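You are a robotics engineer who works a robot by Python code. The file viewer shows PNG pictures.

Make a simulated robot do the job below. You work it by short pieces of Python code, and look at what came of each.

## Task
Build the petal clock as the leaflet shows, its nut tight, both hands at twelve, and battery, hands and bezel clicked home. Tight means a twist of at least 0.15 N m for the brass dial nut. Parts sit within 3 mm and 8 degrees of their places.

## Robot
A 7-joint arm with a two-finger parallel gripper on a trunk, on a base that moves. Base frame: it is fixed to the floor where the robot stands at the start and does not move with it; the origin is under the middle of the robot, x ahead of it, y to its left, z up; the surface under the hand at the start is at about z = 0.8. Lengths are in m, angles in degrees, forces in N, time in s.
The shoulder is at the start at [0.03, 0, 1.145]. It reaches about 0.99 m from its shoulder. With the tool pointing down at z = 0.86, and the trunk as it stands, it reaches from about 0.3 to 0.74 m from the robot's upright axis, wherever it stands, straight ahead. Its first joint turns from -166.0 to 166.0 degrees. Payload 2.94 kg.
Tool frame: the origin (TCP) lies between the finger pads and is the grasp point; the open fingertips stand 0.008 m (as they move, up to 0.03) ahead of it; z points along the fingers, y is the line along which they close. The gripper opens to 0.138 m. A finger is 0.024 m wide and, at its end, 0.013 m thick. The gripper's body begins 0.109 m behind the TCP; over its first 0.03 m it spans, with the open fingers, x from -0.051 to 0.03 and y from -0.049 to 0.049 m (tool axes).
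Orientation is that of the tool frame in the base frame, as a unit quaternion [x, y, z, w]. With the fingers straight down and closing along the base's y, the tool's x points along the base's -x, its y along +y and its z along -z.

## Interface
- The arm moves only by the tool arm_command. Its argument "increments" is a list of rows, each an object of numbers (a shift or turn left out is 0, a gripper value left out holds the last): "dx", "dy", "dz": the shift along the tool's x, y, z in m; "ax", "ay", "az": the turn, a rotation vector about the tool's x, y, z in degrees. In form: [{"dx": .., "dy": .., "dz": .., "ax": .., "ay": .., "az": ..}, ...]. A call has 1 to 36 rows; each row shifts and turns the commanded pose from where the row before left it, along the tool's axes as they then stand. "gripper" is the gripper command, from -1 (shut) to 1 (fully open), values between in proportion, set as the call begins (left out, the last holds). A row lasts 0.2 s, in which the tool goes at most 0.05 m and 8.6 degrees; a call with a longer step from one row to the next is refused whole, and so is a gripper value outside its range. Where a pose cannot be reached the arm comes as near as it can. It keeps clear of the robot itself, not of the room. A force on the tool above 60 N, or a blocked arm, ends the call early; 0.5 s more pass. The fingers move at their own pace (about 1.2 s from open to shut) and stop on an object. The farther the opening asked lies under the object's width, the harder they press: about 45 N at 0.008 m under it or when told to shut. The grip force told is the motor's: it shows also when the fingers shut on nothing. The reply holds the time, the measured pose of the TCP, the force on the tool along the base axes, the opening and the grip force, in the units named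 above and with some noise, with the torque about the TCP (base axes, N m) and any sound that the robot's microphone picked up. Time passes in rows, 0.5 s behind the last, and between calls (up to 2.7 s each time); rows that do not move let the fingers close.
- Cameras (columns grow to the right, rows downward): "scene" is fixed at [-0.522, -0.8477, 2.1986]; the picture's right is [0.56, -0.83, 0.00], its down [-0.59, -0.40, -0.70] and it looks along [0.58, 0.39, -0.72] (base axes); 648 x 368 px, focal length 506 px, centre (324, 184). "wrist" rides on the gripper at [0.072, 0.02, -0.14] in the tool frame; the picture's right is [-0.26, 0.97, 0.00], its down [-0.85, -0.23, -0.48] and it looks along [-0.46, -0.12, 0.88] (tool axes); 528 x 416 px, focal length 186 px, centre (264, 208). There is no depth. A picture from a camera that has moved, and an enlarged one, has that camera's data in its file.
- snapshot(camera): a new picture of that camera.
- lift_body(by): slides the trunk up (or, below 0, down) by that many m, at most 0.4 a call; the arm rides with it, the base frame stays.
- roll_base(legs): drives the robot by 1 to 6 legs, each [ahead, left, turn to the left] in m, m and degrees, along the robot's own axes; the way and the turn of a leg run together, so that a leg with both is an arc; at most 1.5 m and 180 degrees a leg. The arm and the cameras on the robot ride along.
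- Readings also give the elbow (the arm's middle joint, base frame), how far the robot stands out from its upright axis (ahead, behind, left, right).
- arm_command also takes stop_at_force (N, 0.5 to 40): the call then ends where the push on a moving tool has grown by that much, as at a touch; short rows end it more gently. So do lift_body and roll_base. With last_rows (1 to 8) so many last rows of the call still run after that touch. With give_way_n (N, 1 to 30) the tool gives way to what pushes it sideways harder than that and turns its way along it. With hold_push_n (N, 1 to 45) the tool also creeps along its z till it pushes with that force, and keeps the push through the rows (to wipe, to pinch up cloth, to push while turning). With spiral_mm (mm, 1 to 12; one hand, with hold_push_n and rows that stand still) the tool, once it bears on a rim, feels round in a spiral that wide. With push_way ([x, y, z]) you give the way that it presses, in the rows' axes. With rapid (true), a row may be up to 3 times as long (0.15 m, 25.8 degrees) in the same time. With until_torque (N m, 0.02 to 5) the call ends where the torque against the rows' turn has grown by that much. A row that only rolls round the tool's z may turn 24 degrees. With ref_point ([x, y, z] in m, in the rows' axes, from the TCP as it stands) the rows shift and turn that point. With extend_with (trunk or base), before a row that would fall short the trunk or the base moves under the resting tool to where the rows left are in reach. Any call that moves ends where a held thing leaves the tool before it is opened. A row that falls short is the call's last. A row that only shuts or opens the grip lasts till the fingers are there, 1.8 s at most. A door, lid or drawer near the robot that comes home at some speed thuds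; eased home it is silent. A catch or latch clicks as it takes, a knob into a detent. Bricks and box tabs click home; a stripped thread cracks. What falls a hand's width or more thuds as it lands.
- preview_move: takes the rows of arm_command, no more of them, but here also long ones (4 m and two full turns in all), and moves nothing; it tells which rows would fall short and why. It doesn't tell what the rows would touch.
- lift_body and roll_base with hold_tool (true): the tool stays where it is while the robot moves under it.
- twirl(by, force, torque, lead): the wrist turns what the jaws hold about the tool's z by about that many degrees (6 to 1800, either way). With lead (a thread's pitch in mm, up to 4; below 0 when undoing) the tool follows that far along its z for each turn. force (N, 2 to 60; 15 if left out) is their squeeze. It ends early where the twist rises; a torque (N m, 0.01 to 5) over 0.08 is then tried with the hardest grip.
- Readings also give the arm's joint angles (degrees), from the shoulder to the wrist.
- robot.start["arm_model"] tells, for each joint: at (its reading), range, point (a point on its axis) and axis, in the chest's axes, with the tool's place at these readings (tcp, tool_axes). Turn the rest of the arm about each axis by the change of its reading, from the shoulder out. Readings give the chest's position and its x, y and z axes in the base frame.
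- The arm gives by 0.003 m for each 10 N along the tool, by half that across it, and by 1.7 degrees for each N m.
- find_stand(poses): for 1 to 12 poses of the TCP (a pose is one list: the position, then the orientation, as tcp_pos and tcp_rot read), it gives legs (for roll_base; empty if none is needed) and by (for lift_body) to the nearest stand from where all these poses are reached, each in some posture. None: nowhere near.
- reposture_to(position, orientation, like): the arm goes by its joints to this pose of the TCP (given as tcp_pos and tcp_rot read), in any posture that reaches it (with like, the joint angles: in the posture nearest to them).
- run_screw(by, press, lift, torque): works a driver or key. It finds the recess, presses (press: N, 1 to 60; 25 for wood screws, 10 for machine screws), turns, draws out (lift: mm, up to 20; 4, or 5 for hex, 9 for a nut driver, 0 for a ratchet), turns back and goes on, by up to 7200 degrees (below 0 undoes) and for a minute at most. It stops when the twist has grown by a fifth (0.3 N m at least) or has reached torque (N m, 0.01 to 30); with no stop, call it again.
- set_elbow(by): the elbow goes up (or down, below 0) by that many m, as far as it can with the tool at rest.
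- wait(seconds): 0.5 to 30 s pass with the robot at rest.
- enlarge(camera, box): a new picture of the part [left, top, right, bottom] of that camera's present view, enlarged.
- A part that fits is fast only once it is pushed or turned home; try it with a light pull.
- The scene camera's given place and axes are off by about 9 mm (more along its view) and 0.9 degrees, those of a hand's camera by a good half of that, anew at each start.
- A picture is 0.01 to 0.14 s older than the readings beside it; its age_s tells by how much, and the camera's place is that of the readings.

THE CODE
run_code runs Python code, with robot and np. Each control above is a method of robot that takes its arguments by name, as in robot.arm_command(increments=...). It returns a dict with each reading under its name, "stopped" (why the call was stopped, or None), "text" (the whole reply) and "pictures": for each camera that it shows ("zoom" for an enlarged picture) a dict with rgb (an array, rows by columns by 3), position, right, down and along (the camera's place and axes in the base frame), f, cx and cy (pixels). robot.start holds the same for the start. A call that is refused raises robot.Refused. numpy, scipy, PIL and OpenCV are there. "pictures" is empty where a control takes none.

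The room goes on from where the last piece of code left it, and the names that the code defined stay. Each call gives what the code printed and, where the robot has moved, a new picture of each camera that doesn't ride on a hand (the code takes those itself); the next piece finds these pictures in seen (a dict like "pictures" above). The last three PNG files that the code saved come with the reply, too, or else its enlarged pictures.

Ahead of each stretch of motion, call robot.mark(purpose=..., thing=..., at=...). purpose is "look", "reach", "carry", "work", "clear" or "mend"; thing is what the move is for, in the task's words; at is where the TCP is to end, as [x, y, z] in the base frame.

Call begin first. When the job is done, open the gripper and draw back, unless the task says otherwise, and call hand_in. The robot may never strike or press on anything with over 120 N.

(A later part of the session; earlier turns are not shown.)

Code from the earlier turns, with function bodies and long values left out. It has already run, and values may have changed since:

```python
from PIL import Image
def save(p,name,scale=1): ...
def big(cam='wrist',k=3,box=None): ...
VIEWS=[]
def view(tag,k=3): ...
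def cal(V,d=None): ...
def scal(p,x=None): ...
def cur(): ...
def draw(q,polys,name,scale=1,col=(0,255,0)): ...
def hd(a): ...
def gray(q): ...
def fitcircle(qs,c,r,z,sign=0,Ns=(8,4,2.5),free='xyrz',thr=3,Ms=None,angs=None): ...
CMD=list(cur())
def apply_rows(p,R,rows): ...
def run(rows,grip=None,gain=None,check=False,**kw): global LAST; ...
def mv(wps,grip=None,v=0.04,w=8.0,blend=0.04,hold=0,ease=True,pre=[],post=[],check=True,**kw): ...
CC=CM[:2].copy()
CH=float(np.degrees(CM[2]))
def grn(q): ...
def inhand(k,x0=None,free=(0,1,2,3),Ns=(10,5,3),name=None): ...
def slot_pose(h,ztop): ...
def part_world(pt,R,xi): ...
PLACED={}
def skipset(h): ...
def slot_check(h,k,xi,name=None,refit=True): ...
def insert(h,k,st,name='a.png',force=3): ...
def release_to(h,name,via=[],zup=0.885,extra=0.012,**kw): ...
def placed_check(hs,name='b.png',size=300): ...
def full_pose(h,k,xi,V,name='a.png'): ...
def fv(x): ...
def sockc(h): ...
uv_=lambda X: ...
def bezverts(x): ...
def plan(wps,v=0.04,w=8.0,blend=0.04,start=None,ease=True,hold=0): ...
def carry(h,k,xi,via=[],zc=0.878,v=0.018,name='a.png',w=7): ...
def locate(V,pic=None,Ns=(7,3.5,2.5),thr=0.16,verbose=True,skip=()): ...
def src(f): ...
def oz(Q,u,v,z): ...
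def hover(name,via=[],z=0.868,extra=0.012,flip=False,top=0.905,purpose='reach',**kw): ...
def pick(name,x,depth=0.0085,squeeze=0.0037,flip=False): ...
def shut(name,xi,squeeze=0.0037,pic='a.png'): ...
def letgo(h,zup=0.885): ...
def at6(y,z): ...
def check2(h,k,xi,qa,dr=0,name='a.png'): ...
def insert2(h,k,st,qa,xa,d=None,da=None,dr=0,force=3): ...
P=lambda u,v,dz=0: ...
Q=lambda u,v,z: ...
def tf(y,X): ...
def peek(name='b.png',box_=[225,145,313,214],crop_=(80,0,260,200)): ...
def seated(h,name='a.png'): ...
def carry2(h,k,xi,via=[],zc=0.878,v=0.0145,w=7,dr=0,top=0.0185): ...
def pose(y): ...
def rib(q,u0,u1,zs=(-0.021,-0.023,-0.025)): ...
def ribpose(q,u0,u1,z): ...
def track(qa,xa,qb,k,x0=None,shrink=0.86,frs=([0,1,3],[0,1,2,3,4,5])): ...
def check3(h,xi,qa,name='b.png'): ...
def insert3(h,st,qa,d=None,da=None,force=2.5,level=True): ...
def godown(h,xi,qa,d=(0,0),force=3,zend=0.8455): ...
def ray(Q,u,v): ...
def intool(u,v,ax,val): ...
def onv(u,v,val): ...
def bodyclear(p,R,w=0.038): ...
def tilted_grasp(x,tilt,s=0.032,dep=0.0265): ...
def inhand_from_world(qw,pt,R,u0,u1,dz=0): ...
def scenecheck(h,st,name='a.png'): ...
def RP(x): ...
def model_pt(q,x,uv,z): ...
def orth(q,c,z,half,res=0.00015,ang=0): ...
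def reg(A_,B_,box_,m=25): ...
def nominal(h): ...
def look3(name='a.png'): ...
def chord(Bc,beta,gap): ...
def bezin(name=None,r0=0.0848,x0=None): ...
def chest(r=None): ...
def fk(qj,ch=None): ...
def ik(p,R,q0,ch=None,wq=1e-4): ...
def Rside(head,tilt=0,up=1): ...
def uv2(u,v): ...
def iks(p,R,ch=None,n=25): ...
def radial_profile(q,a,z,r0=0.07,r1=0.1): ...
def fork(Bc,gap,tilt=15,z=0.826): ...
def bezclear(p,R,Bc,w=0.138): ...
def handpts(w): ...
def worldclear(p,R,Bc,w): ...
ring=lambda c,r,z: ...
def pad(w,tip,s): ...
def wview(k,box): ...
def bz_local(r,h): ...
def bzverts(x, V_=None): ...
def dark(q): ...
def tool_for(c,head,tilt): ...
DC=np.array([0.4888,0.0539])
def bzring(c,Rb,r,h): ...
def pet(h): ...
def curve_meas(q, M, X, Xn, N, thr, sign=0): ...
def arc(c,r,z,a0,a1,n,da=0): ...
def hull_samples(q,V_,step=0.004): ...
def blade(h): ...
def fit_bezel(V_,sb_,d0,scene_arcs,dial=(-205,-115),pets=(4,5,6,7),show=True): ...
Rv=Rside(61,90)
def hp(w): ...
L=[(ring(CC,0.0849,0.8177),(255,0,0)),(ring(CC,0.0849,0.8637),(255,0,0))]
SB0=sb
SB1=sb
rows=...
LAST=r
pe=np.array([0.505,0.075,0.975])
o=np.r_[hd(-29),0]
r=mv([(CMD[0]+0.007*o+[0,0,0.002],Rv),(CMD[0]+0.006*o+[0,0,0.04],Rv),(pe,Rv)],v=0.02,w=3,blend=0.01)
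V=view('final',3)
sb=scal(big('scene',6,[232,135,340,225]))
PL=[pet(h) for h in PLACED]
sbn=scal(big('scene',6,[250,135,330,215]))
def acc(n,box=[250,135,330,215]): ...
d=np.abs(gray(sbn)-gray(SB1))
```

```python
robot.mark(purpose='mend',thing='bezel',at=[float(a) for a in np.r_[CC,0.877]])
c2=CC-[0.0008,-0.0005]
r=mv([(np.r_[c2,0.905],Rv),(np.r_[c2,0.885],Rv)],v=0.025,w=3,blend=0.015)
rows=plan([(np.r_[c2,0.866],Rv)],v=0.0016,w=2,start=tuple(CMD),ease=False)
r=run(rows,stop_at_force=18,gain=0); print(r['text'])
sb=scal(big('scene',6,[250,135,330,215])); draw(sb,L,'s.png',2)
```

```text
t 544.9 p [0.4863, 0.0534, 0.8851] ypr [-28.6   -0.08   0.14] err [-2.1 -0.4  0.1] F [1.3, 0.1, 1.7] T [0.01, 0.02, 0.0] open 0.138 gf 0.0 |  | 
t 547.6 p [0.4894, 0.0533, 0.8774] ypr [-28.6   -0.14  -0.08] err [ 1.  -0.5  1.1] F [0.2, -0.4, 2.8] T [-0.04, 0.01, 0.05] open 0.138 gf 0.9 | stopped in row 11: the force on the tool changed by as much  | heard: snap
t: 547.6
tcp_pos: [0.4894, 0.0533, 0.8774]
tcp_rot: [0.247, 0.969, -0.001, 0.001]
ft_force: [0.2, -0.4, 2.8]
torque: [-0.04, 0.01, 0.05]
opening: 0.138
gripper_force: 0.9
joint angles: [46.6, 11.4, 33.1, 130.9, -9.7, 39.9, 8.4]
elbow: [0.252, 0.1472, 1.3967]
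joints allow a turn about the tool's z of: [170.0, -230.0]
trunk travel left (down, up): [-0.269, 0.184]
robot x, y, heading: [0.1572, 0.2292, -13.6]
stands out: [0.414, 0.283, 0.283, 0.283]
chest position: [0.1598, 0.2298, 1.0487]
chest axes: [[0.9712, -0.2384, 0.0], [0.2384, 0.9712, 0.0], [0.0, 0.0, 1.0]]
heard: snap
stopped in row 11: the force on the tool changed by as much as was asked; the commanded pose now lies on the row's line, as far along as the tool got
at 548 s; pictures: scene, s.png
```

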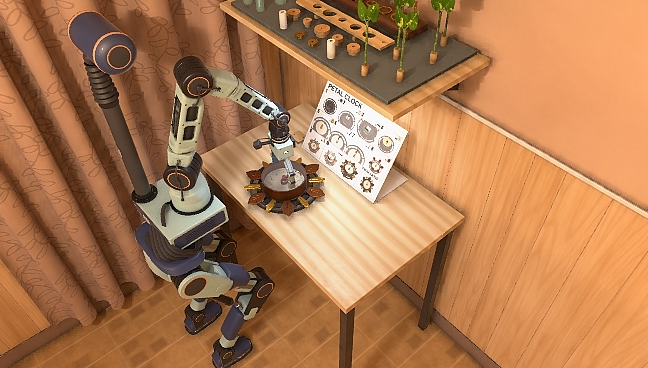

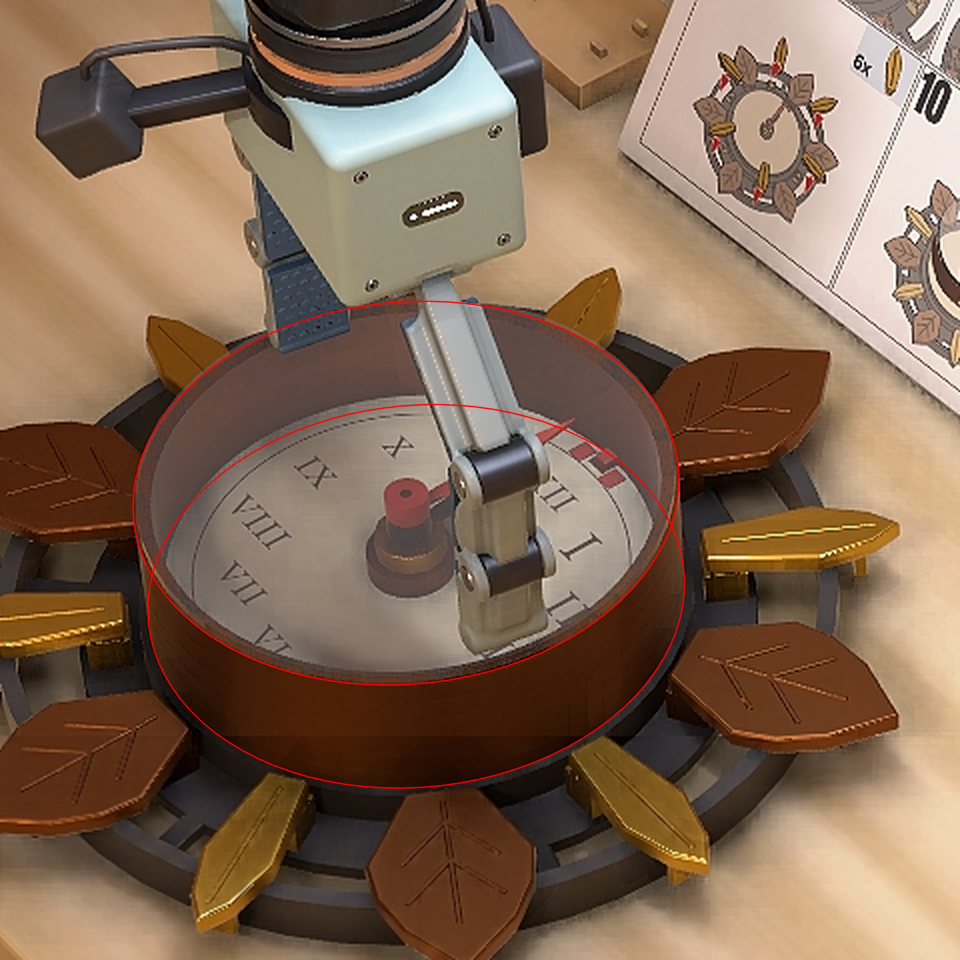

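```python
for v in VIEWS:
    if 'rd' in v and (35<v['rd']['t']<50 or 200<v['rd']['t']<235): print(v['tag'],v['rd']['t'],v['rd']['tcp_pos'],v['rd']['ft_force'],v['rd'].get('mean force'),v['rd']['opening'],v['rd']['gripper_force'],v['rd'].get('heard'))
import linecache
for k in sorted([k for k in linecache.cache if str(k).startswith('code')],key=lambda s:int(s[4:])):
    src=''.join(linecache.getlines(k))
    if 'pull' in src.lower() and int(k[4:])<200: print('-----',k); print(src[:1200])
save(sb,'s.png',0.5)
```

```text
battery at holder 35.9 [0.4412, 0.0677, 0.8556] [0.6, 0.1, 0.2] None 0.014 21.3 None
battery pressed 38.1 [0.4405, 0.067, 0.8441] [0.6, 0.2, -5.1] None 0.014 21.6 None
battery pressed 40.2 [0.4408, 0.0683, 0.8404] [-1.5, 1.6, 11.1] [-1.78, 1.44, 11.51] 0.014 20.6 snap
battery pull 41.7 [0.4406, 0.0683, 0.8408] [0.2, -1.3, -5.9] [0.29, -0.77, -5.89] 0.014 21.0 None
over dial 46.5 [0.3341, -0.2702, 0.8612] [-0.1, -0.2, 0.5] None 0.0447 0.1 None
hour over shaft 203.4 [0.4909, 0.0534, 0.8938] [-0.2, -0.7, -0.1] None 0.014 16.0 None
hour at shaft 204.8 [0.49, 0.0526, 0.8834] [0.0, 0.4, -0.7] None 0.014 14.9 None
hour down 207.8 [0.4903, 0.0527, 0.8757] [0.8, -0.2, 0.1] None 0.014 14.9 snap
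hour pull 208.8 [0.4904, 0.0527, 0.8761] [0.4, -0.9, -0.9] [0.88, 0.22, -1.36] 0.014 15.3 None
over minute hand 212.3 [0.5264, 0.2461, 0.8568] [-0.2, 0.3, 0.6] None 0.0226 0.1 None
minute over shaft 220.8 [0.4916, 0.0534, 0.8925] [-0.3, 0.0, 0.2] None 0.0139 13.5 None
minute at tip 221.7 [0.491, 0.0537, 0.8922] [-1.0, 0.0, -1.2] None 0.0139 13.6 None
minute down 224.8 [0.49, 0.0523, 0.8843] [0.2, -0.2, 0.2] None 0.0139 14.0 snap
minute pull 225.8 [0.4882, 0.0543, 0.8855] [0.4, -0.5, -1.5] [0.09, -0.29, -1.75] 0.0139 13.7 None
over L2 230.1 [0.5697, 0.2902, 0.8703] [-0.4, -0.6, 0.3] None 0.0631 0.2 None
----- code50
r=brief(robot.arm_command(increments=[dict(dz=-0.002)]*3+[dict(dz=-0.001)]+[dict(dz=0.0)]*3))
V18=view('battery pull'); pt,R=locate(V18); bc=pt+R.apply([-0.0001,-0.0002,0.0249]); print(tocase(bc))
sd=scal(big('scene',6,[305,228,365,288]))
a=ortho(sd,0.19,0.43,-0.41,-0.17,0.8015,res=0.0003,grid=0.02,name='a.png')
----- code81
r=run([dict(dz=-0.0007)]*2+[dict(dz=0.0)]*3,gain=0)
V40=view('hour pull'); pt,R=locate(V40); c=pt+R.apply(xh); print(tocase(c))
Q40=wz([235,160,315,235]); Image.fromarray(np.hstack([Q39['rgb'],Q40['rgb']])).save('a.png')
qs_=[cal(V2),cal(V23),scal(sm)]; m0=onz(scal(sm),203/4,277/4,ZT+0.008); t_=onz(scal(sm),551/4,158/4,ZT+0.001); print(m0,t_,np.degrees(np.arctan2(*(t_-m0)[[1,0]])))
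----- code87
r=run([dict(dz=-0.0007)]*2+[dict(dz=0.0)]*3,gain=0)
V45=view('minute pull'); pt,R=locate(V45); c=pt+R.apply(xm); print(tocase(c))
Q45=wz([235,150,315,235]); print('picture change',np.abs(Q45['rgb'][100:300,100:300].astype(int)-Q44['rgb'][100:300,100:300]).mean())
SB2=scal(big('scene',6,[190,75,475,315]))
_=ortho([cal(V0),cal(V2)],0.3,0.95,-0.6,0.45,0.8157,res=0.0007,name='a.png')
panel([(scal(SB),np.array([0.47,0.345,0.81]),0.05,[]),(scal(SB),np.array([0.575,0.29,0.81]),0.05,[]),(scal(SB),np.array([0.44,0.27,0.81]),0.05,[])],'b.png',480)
at 548 s; pictures: s.png
```

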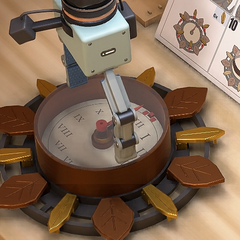

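```python
CMD[:]=list(cur())
po=CC+0.069*hd(-29)
robot.mark(purpose='reach',thing='bezel',at=[float(a) for a in np.r_[po,0.8445]])
r=mv([(np.r_[CC+0.003*hd(-29),0.888],Rv),(np.r_[CC+0.073*hd(-29),0.888],Rv),(np.r_[CC+0.073*hd(-29),0.855],Rv),(np.r_[po,0.8445],Rv)],v=0.014,w=3,blend=0.008)
sb=scal(big('scene',6,[250,135,330,215])); SB1=sb; draw(sb,L,'s.png',2)
```

```text
t 550.3 p [0.5479, 0.0205, 0.8431] ypr [-29.29   0.11  -0.03] err [-1.6  0.6 -1.4] F [-0.3, -0.9, -0.8] T [0.0, 0.02, -0.03] open 0.1376 gf 0.1 |  |
at 550 s; pictures: scene, s.png
```

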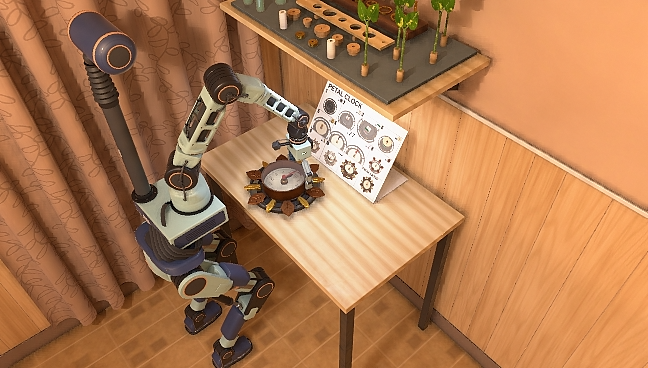

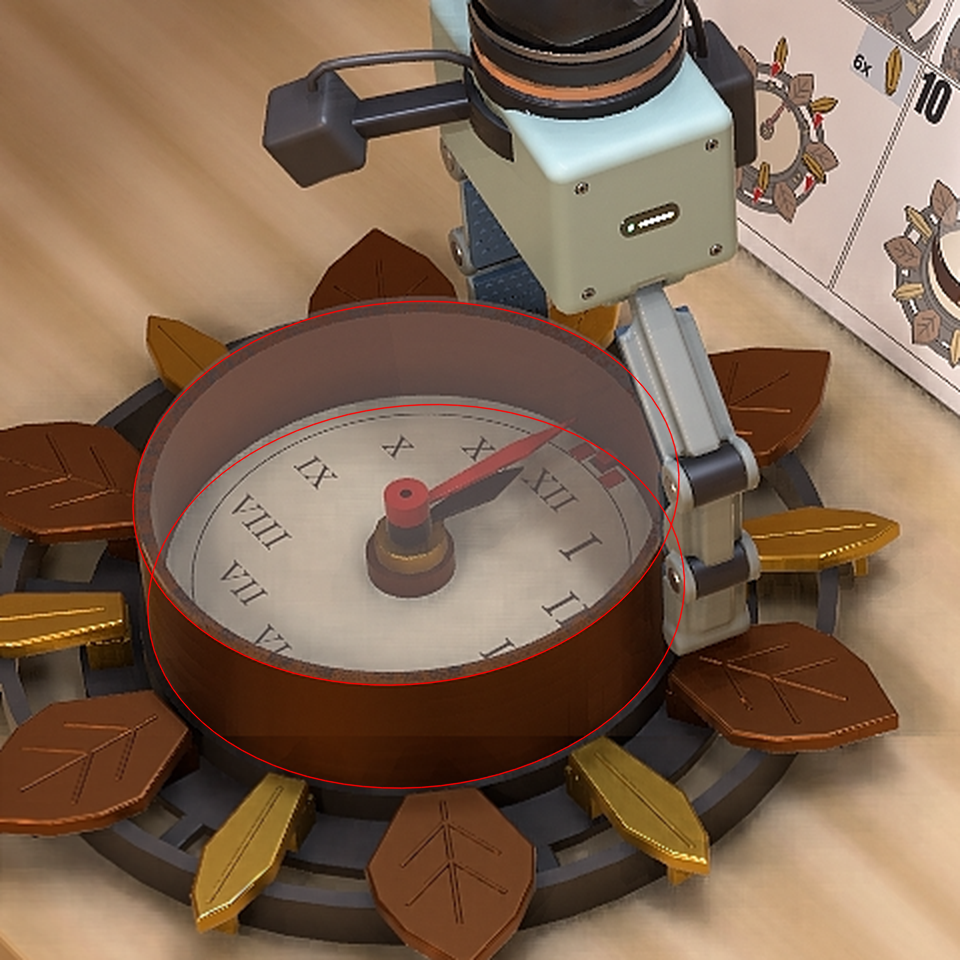

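```python
robot.mark(purpose='work',thing='bezel',at=[float(a) for a in np.r_[CC+0.060*hd(-29),0.847]])
rows=[dict(dx=0.0015)]*2+[dict(dx=0.0007)]*12+[dict(dx=0.0004,dz=-0.001),dict(dx=0.0001,dz=-0.0015),dict(dz=-0.001),dict(dx=0.0),dict(dx=0.0),dict(dx=0.0),dict(dx=0.0)]
r=robot.arm_command(increments=rows,stop_at_force=2.5,last_rows=7); print(r['text']); LAST=r; CMD[:]=list(cur())
sb=scal(big('scene',6,[250,135,330,215])); draw(sb,L,'s.png',2)
d=np.abs(gray(sb)-gray(SB1)); Image.fromarray(np.clip(d*4,0,255).astype('uint8')).resize((960,960)).save('d.png')
```

```text
t: 554.5
tcp_pos: [0.5415, 0.0243, 0.8459]
tcp_rot: [0.252, 0.968, 0.0, 0.0]
ft_force: [2.0, -2.1, -2.6]
mean force: [1.76, -2.73, -2.27]
torque: [0.03, -0.04, 0.08]
opening: 0.1379
gripper_force: 0.2
joint angles: [40.1, 23.4, 28.2, 120.8, -17.0, 39.5, 14.7]
elbow: [0.3056, 0.0952, 1.3653]
joints allow a turn about the tool's z of: [230.0, -230.0]
a touch in row 11; it went on from row 15
trunk travel left (down, up): [-0.269, 0.185]
robot x, y, heading: [0.1571, 0.2293, -13.6]
stands out: [0.473, 0.283, 0.283, 0.283]
chest position: [0.1599, 0.2296, 1.0489]
chest axes: [[0.9712, -0.2384, -0.0003], [0.2384, 0.9712, 0.0002], [0.0003, -0.0003, 1.0]]
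at 555 s; pictures: scene, s.png, d.png
```

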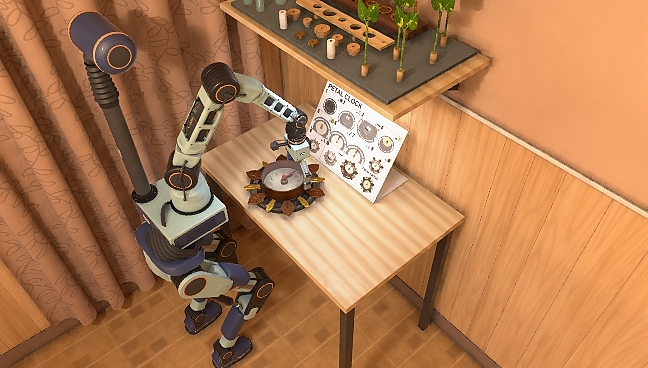

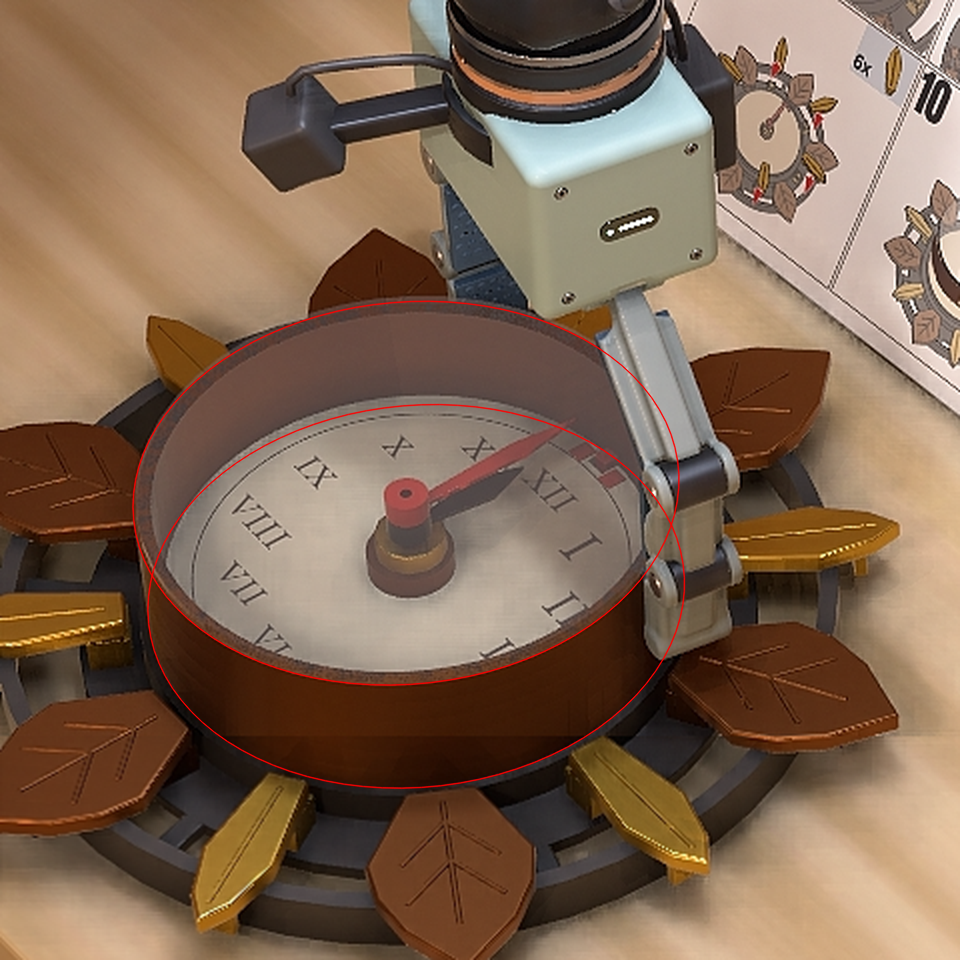

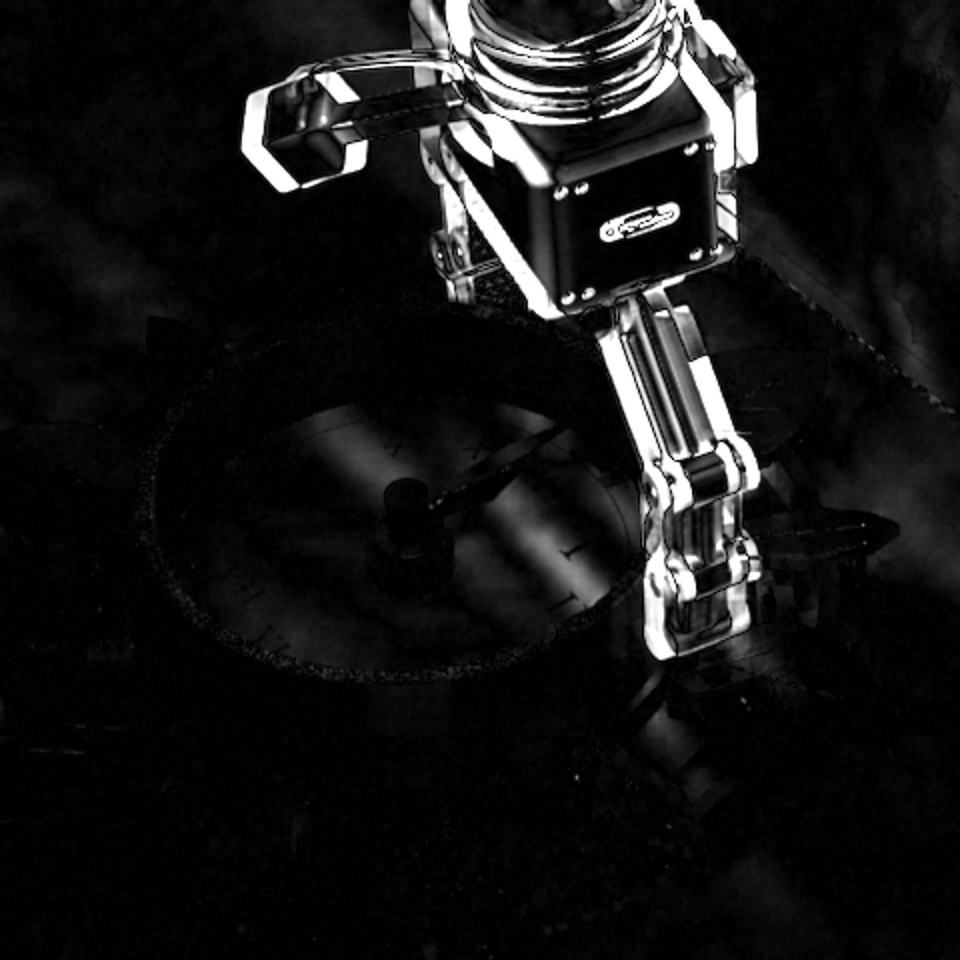

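```python
r=robot.arm_command(increments=[dict(dx=0.0002,dz=-0.0007),dict(dx=0.0001,dz=-0.0007)]+[dict(dx=0.0)]*4); LAST=r; CMD[:]=list(cur())
print({k:r.get(k) for k in ('t','tcp_pos','ft_force','mean force','torque','heard','stopped')})
sb=scal(big('scene',6,[250,135,330,215])); draw(sb,L,'s.png',2)
d=np.abs(gray(sb)-gray(SB1)); Image.fromarray(np.clip(d*4,0,255).astype('uint8')).resize((960,960)).save('d.png')
```

```text
{'t': 555.8, 'tcp_pos': [0.5418, 0.024, 0.8482], 'ft_force': [3.8, -2.0, -2.7], 'mean force': [3.02, -1.81, -2.74], 'torque': [-0.06, 0.0, 0.04], 'heard': None, 'stopped': None}
at 556 s; pictures: scene, s.png, d.png
```

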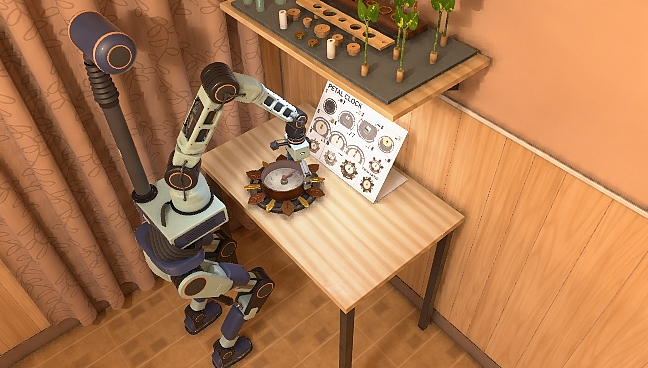

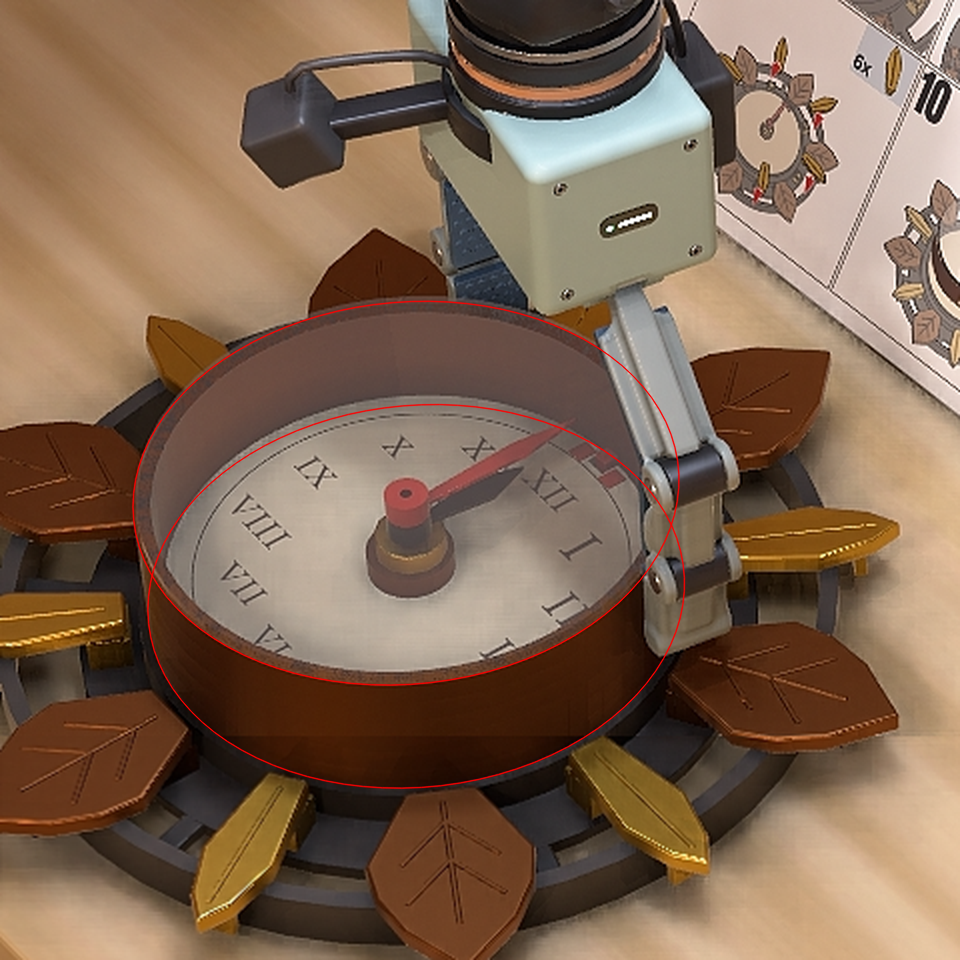

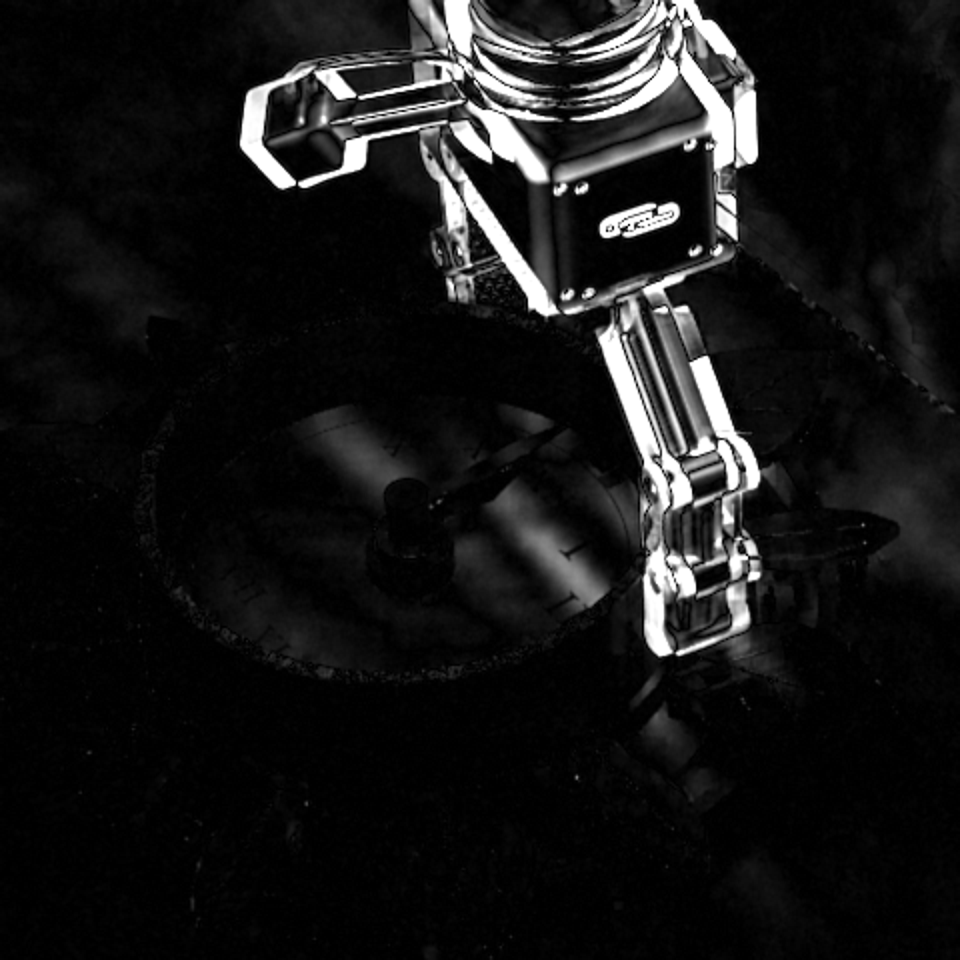

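```python
r=robot.arm_command(increments=[dict(dx=0.0004,dz=-0.0008),dict(dx=0.0003,dz=-0.0008),dict(dz=-0.0008)]+[dict(dx=0.0)]*4); LAST=r; CMD[:]=list(cur())
print({k:r.get(k) for k in ('t','tcp_pos','ft_force','mean force','torque','heard','stopped')})
sb=scal(big('scene',6,[250,135,330,215])); draw(sb,L,'s.png',2)
d=np.abs(gray(sb)-gray(SB1)); Image.fromarray(np.clip(d*4,0,255).astype('uint8')).resize((960,960)).save('d.png')
```

```text
{'t': 557.3, 'tcp_pos': [0.5421, 0.0234, 0.8505], 'ft_force': [4.0, -0.9, -2.7], 'mean force': [3.72, -1.61, -3.23], 'torque': [-0.04, -0.02, -0.01], 'heard': None, 'stopped': None}
at 557 s; pictures: scene, s.png, d.png
```

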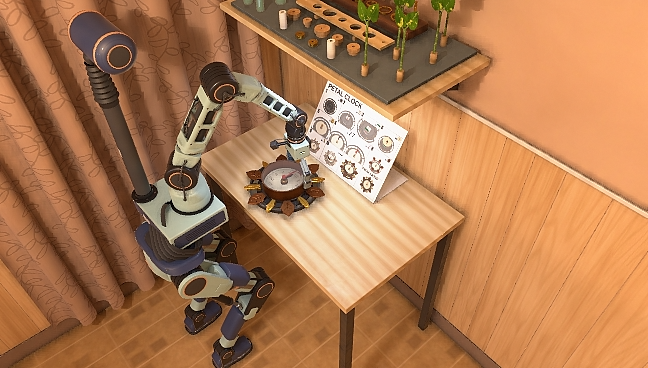

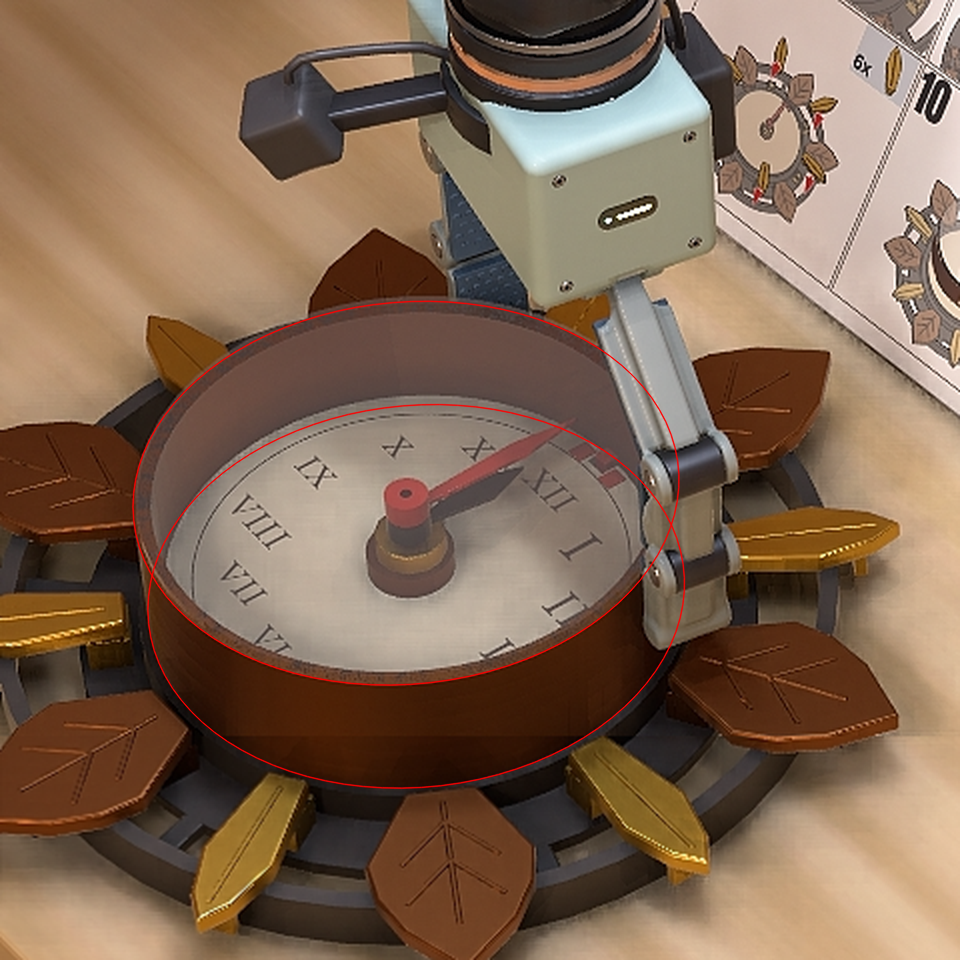

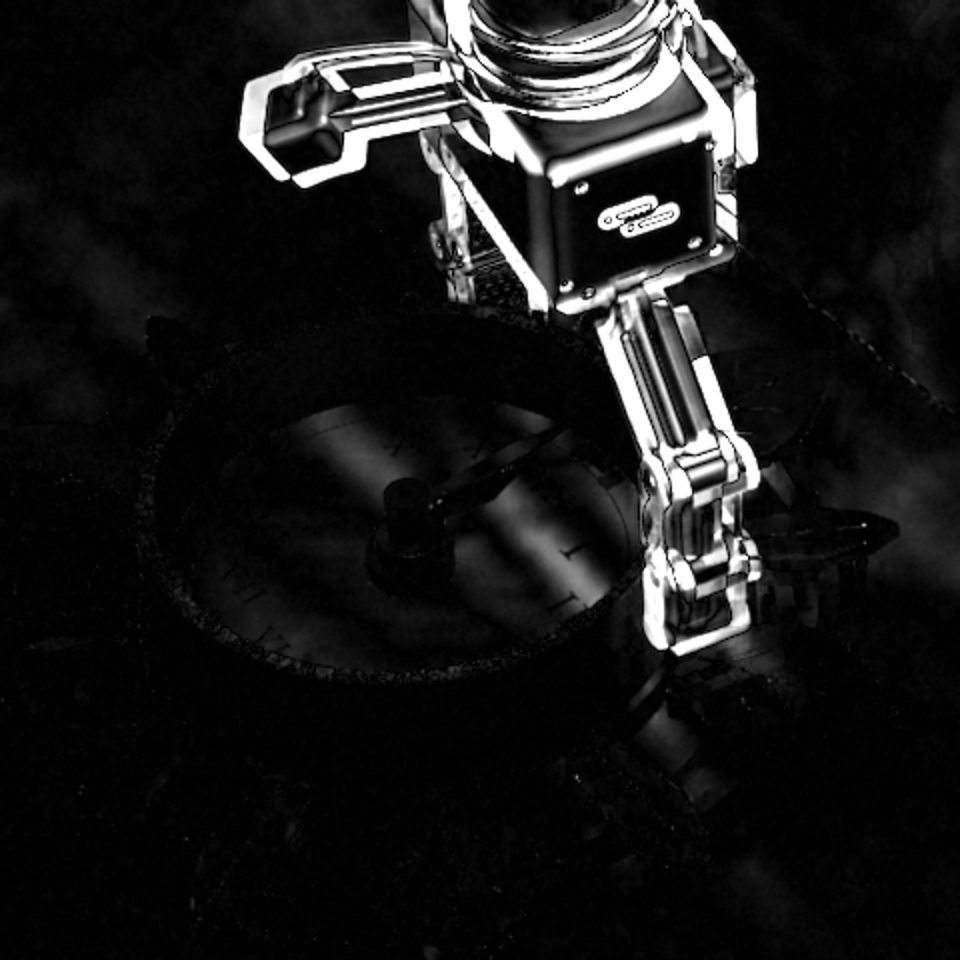

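```python
pe=np.array([0.505,0.075,0.975])
robot.mark(purpose='clear',thing='bezel',at=[float(a) for a in pe])
pre=[dict(dx=-0.002),dict(dx=-0.004),dict(dx=-0.006),dict(dx=-0.005,dz=-0.002)]
p0,_=apply_rows(*CMD,pre)
r=mv([(p0+0.003*o+[0,0,0.055],Rv),(pe,Rv)],v=0.018,w=3,blend=0.015,pre=pre); print(r['text'])
V=view('final2',3); sb=scal(big('scene',6,[232,135,340,225]))
draw(cal(V),L+PL,'w.png',1); draw(sb,L+PL,'s.png',2)
```

```text
t 560.8 p [0.5045, 0.0777, 0.975] ypr [-28.71   0.31   0.28] err [-0.5  2.7  0. ] F [0.4, 0.4, 0.0] T [0.02, 0.03, 0.0] open 0.1377 gf 0.0 |  | 
t: 560.8
tcp_pos: [0.5045, 0.0777, 0.975]
tcp_rot: [0.248, 0.969, 0.003, -0.002]
ft_force: [0.4, 0.4, 0.0]
torque: [0.02, 0.03, 0.0]
opening: 0.1377
gripper_force: 0.0
joint angles: [43.9, 0.3, 32.6, 122.6, 0.1, 57.5, 3.5]
elbow: [0.2213, 0.2053, 1.4076]
joints allow a turn about the tool's z of: [160.0, -170.0]
trunk travel left (down, up): [-0.269, 0.185]
robot x, y, heading: [0.1571, 0.2292, -13.6]
stands out: [0.424, 0.283, 0.283, 0.283]
chest position: [0.1598, 0.2298, 1.0489]
chest axes: [[0.9712, -0.2384, -0.0001], [0.2384, 0.9712, 0.0001], [0.0001, -0.0001, 1.0]]
at 561 s; pictures: scene, w.png, s.png
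```

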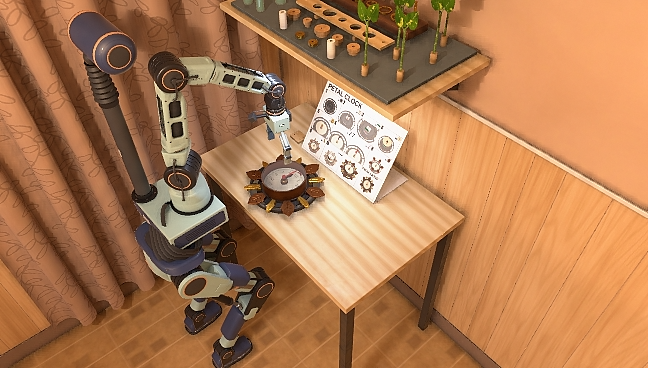

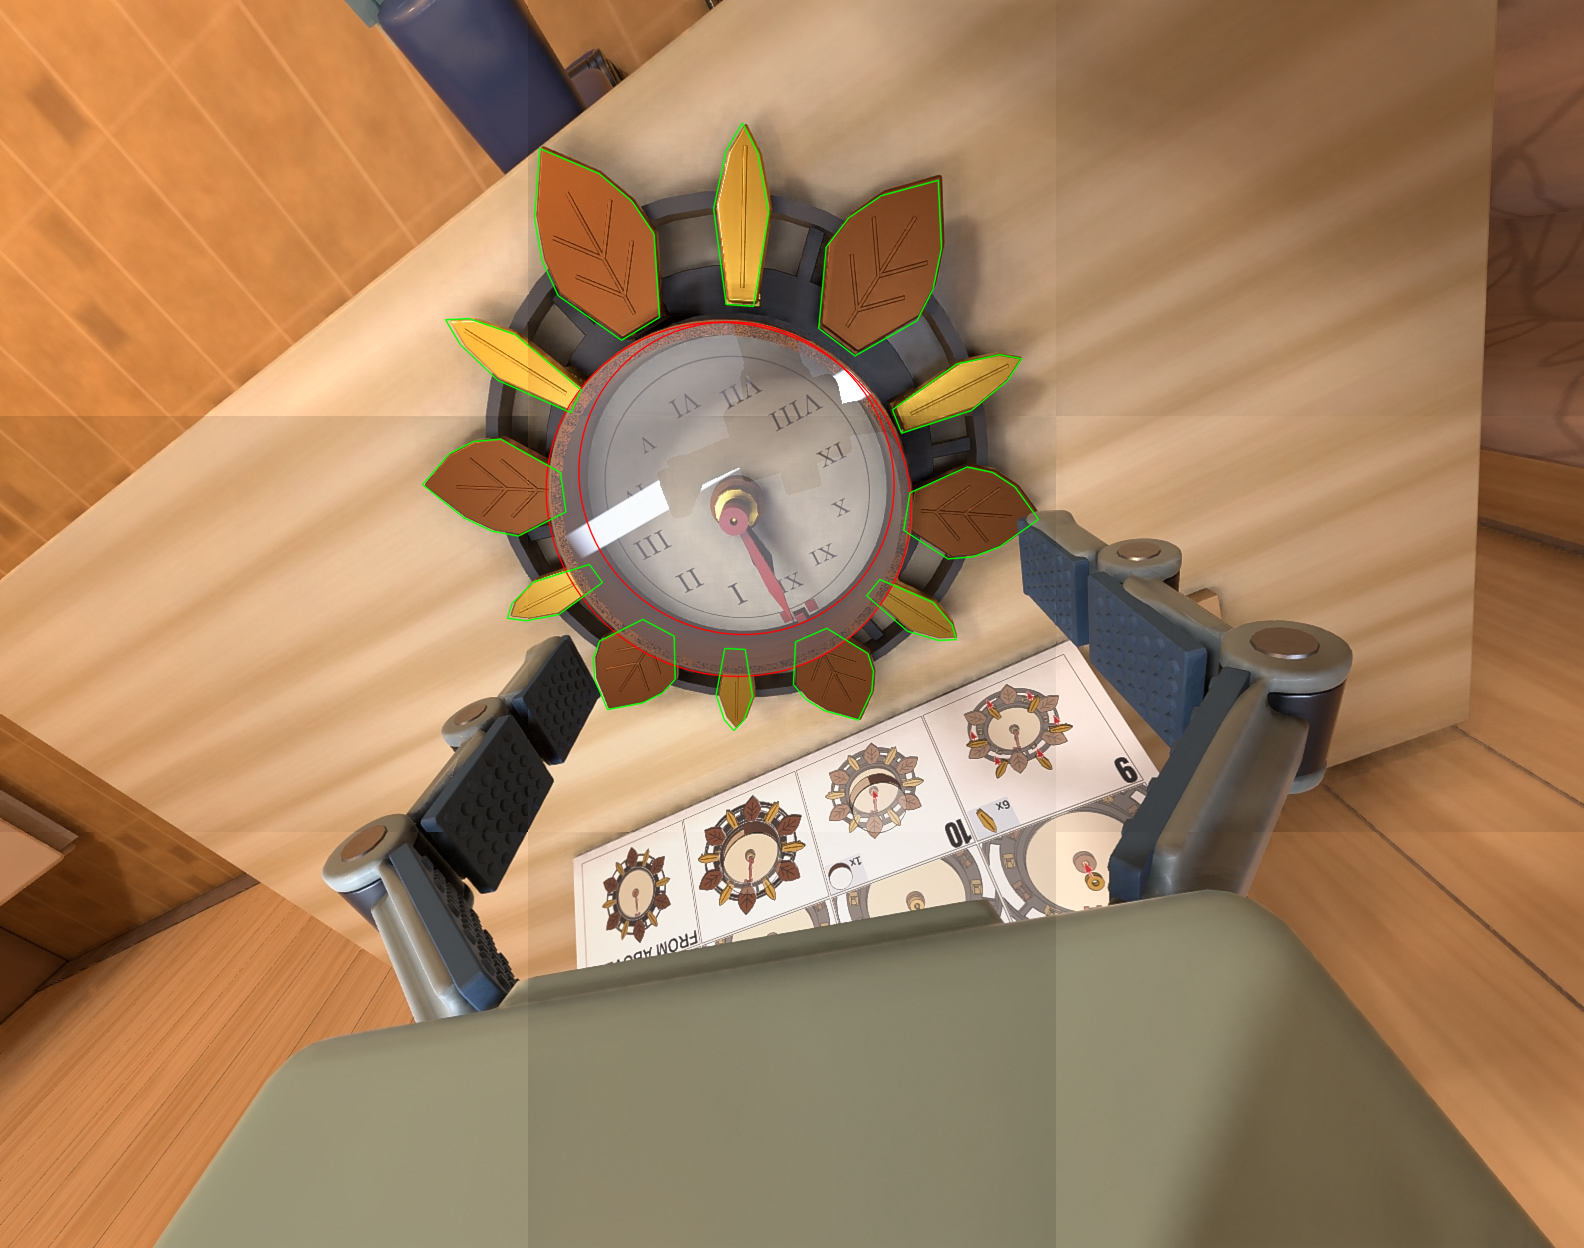

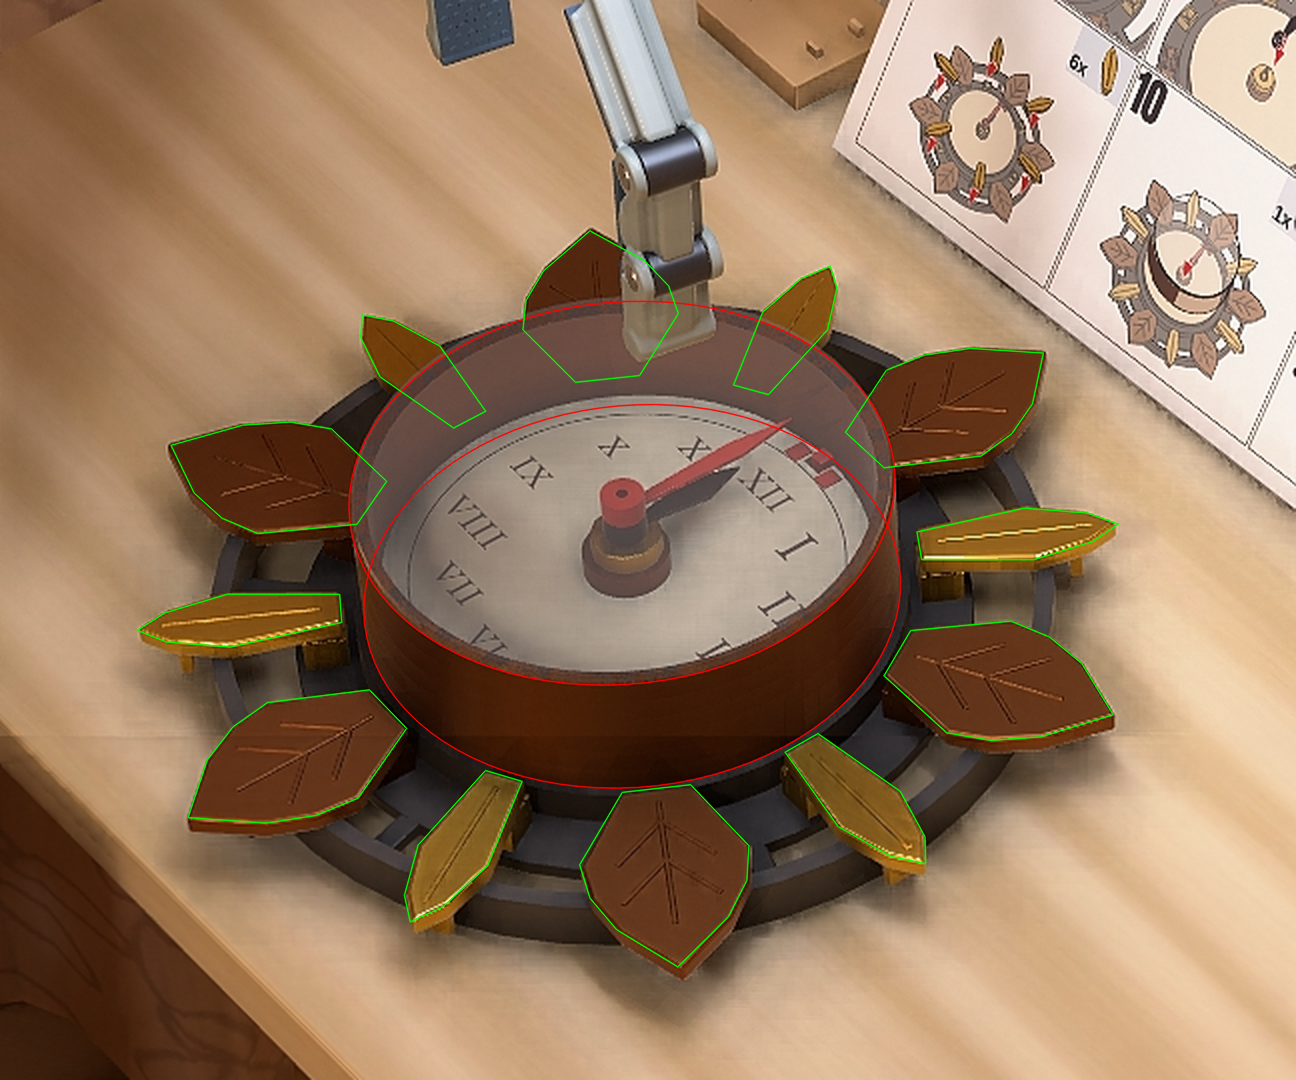

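```python
q=cal(wview(6,[200,125,300,225]))
lines=[np.array([np.r_[DC,0.855],np.r_[DC+0.066*hd(CH),0.855]]),(np.array([np.r_[DC,0.8465],np.r_[DC+0.048*hd(CH),0.8465]]),(0,255,255)),(np.array([np.r_[DC+0.05*hd(CH),0.8284],np.r_[DC+0.078*hd(CH),0.8284]]),(255,255,0))]
draw(q,lines,'w.png',1.5)
s2=scal(big('scene',6,[270,160,310,195])); draw(s2,lines,'s.png',4)
now=np.asarray(robot.snapshot(camera='scene')['pictures']['scene']['rgb']); st=np.asarray(robot.start['pictures']['scene']['rgb'])
Image.fromarray(np.vstack([st,now]).astype('uint8')).resize((1296,1472),Image.LANCZOS).save('sc.png')
```

```text
at 561 s; pictures: w.png, s.png, sc.png
```

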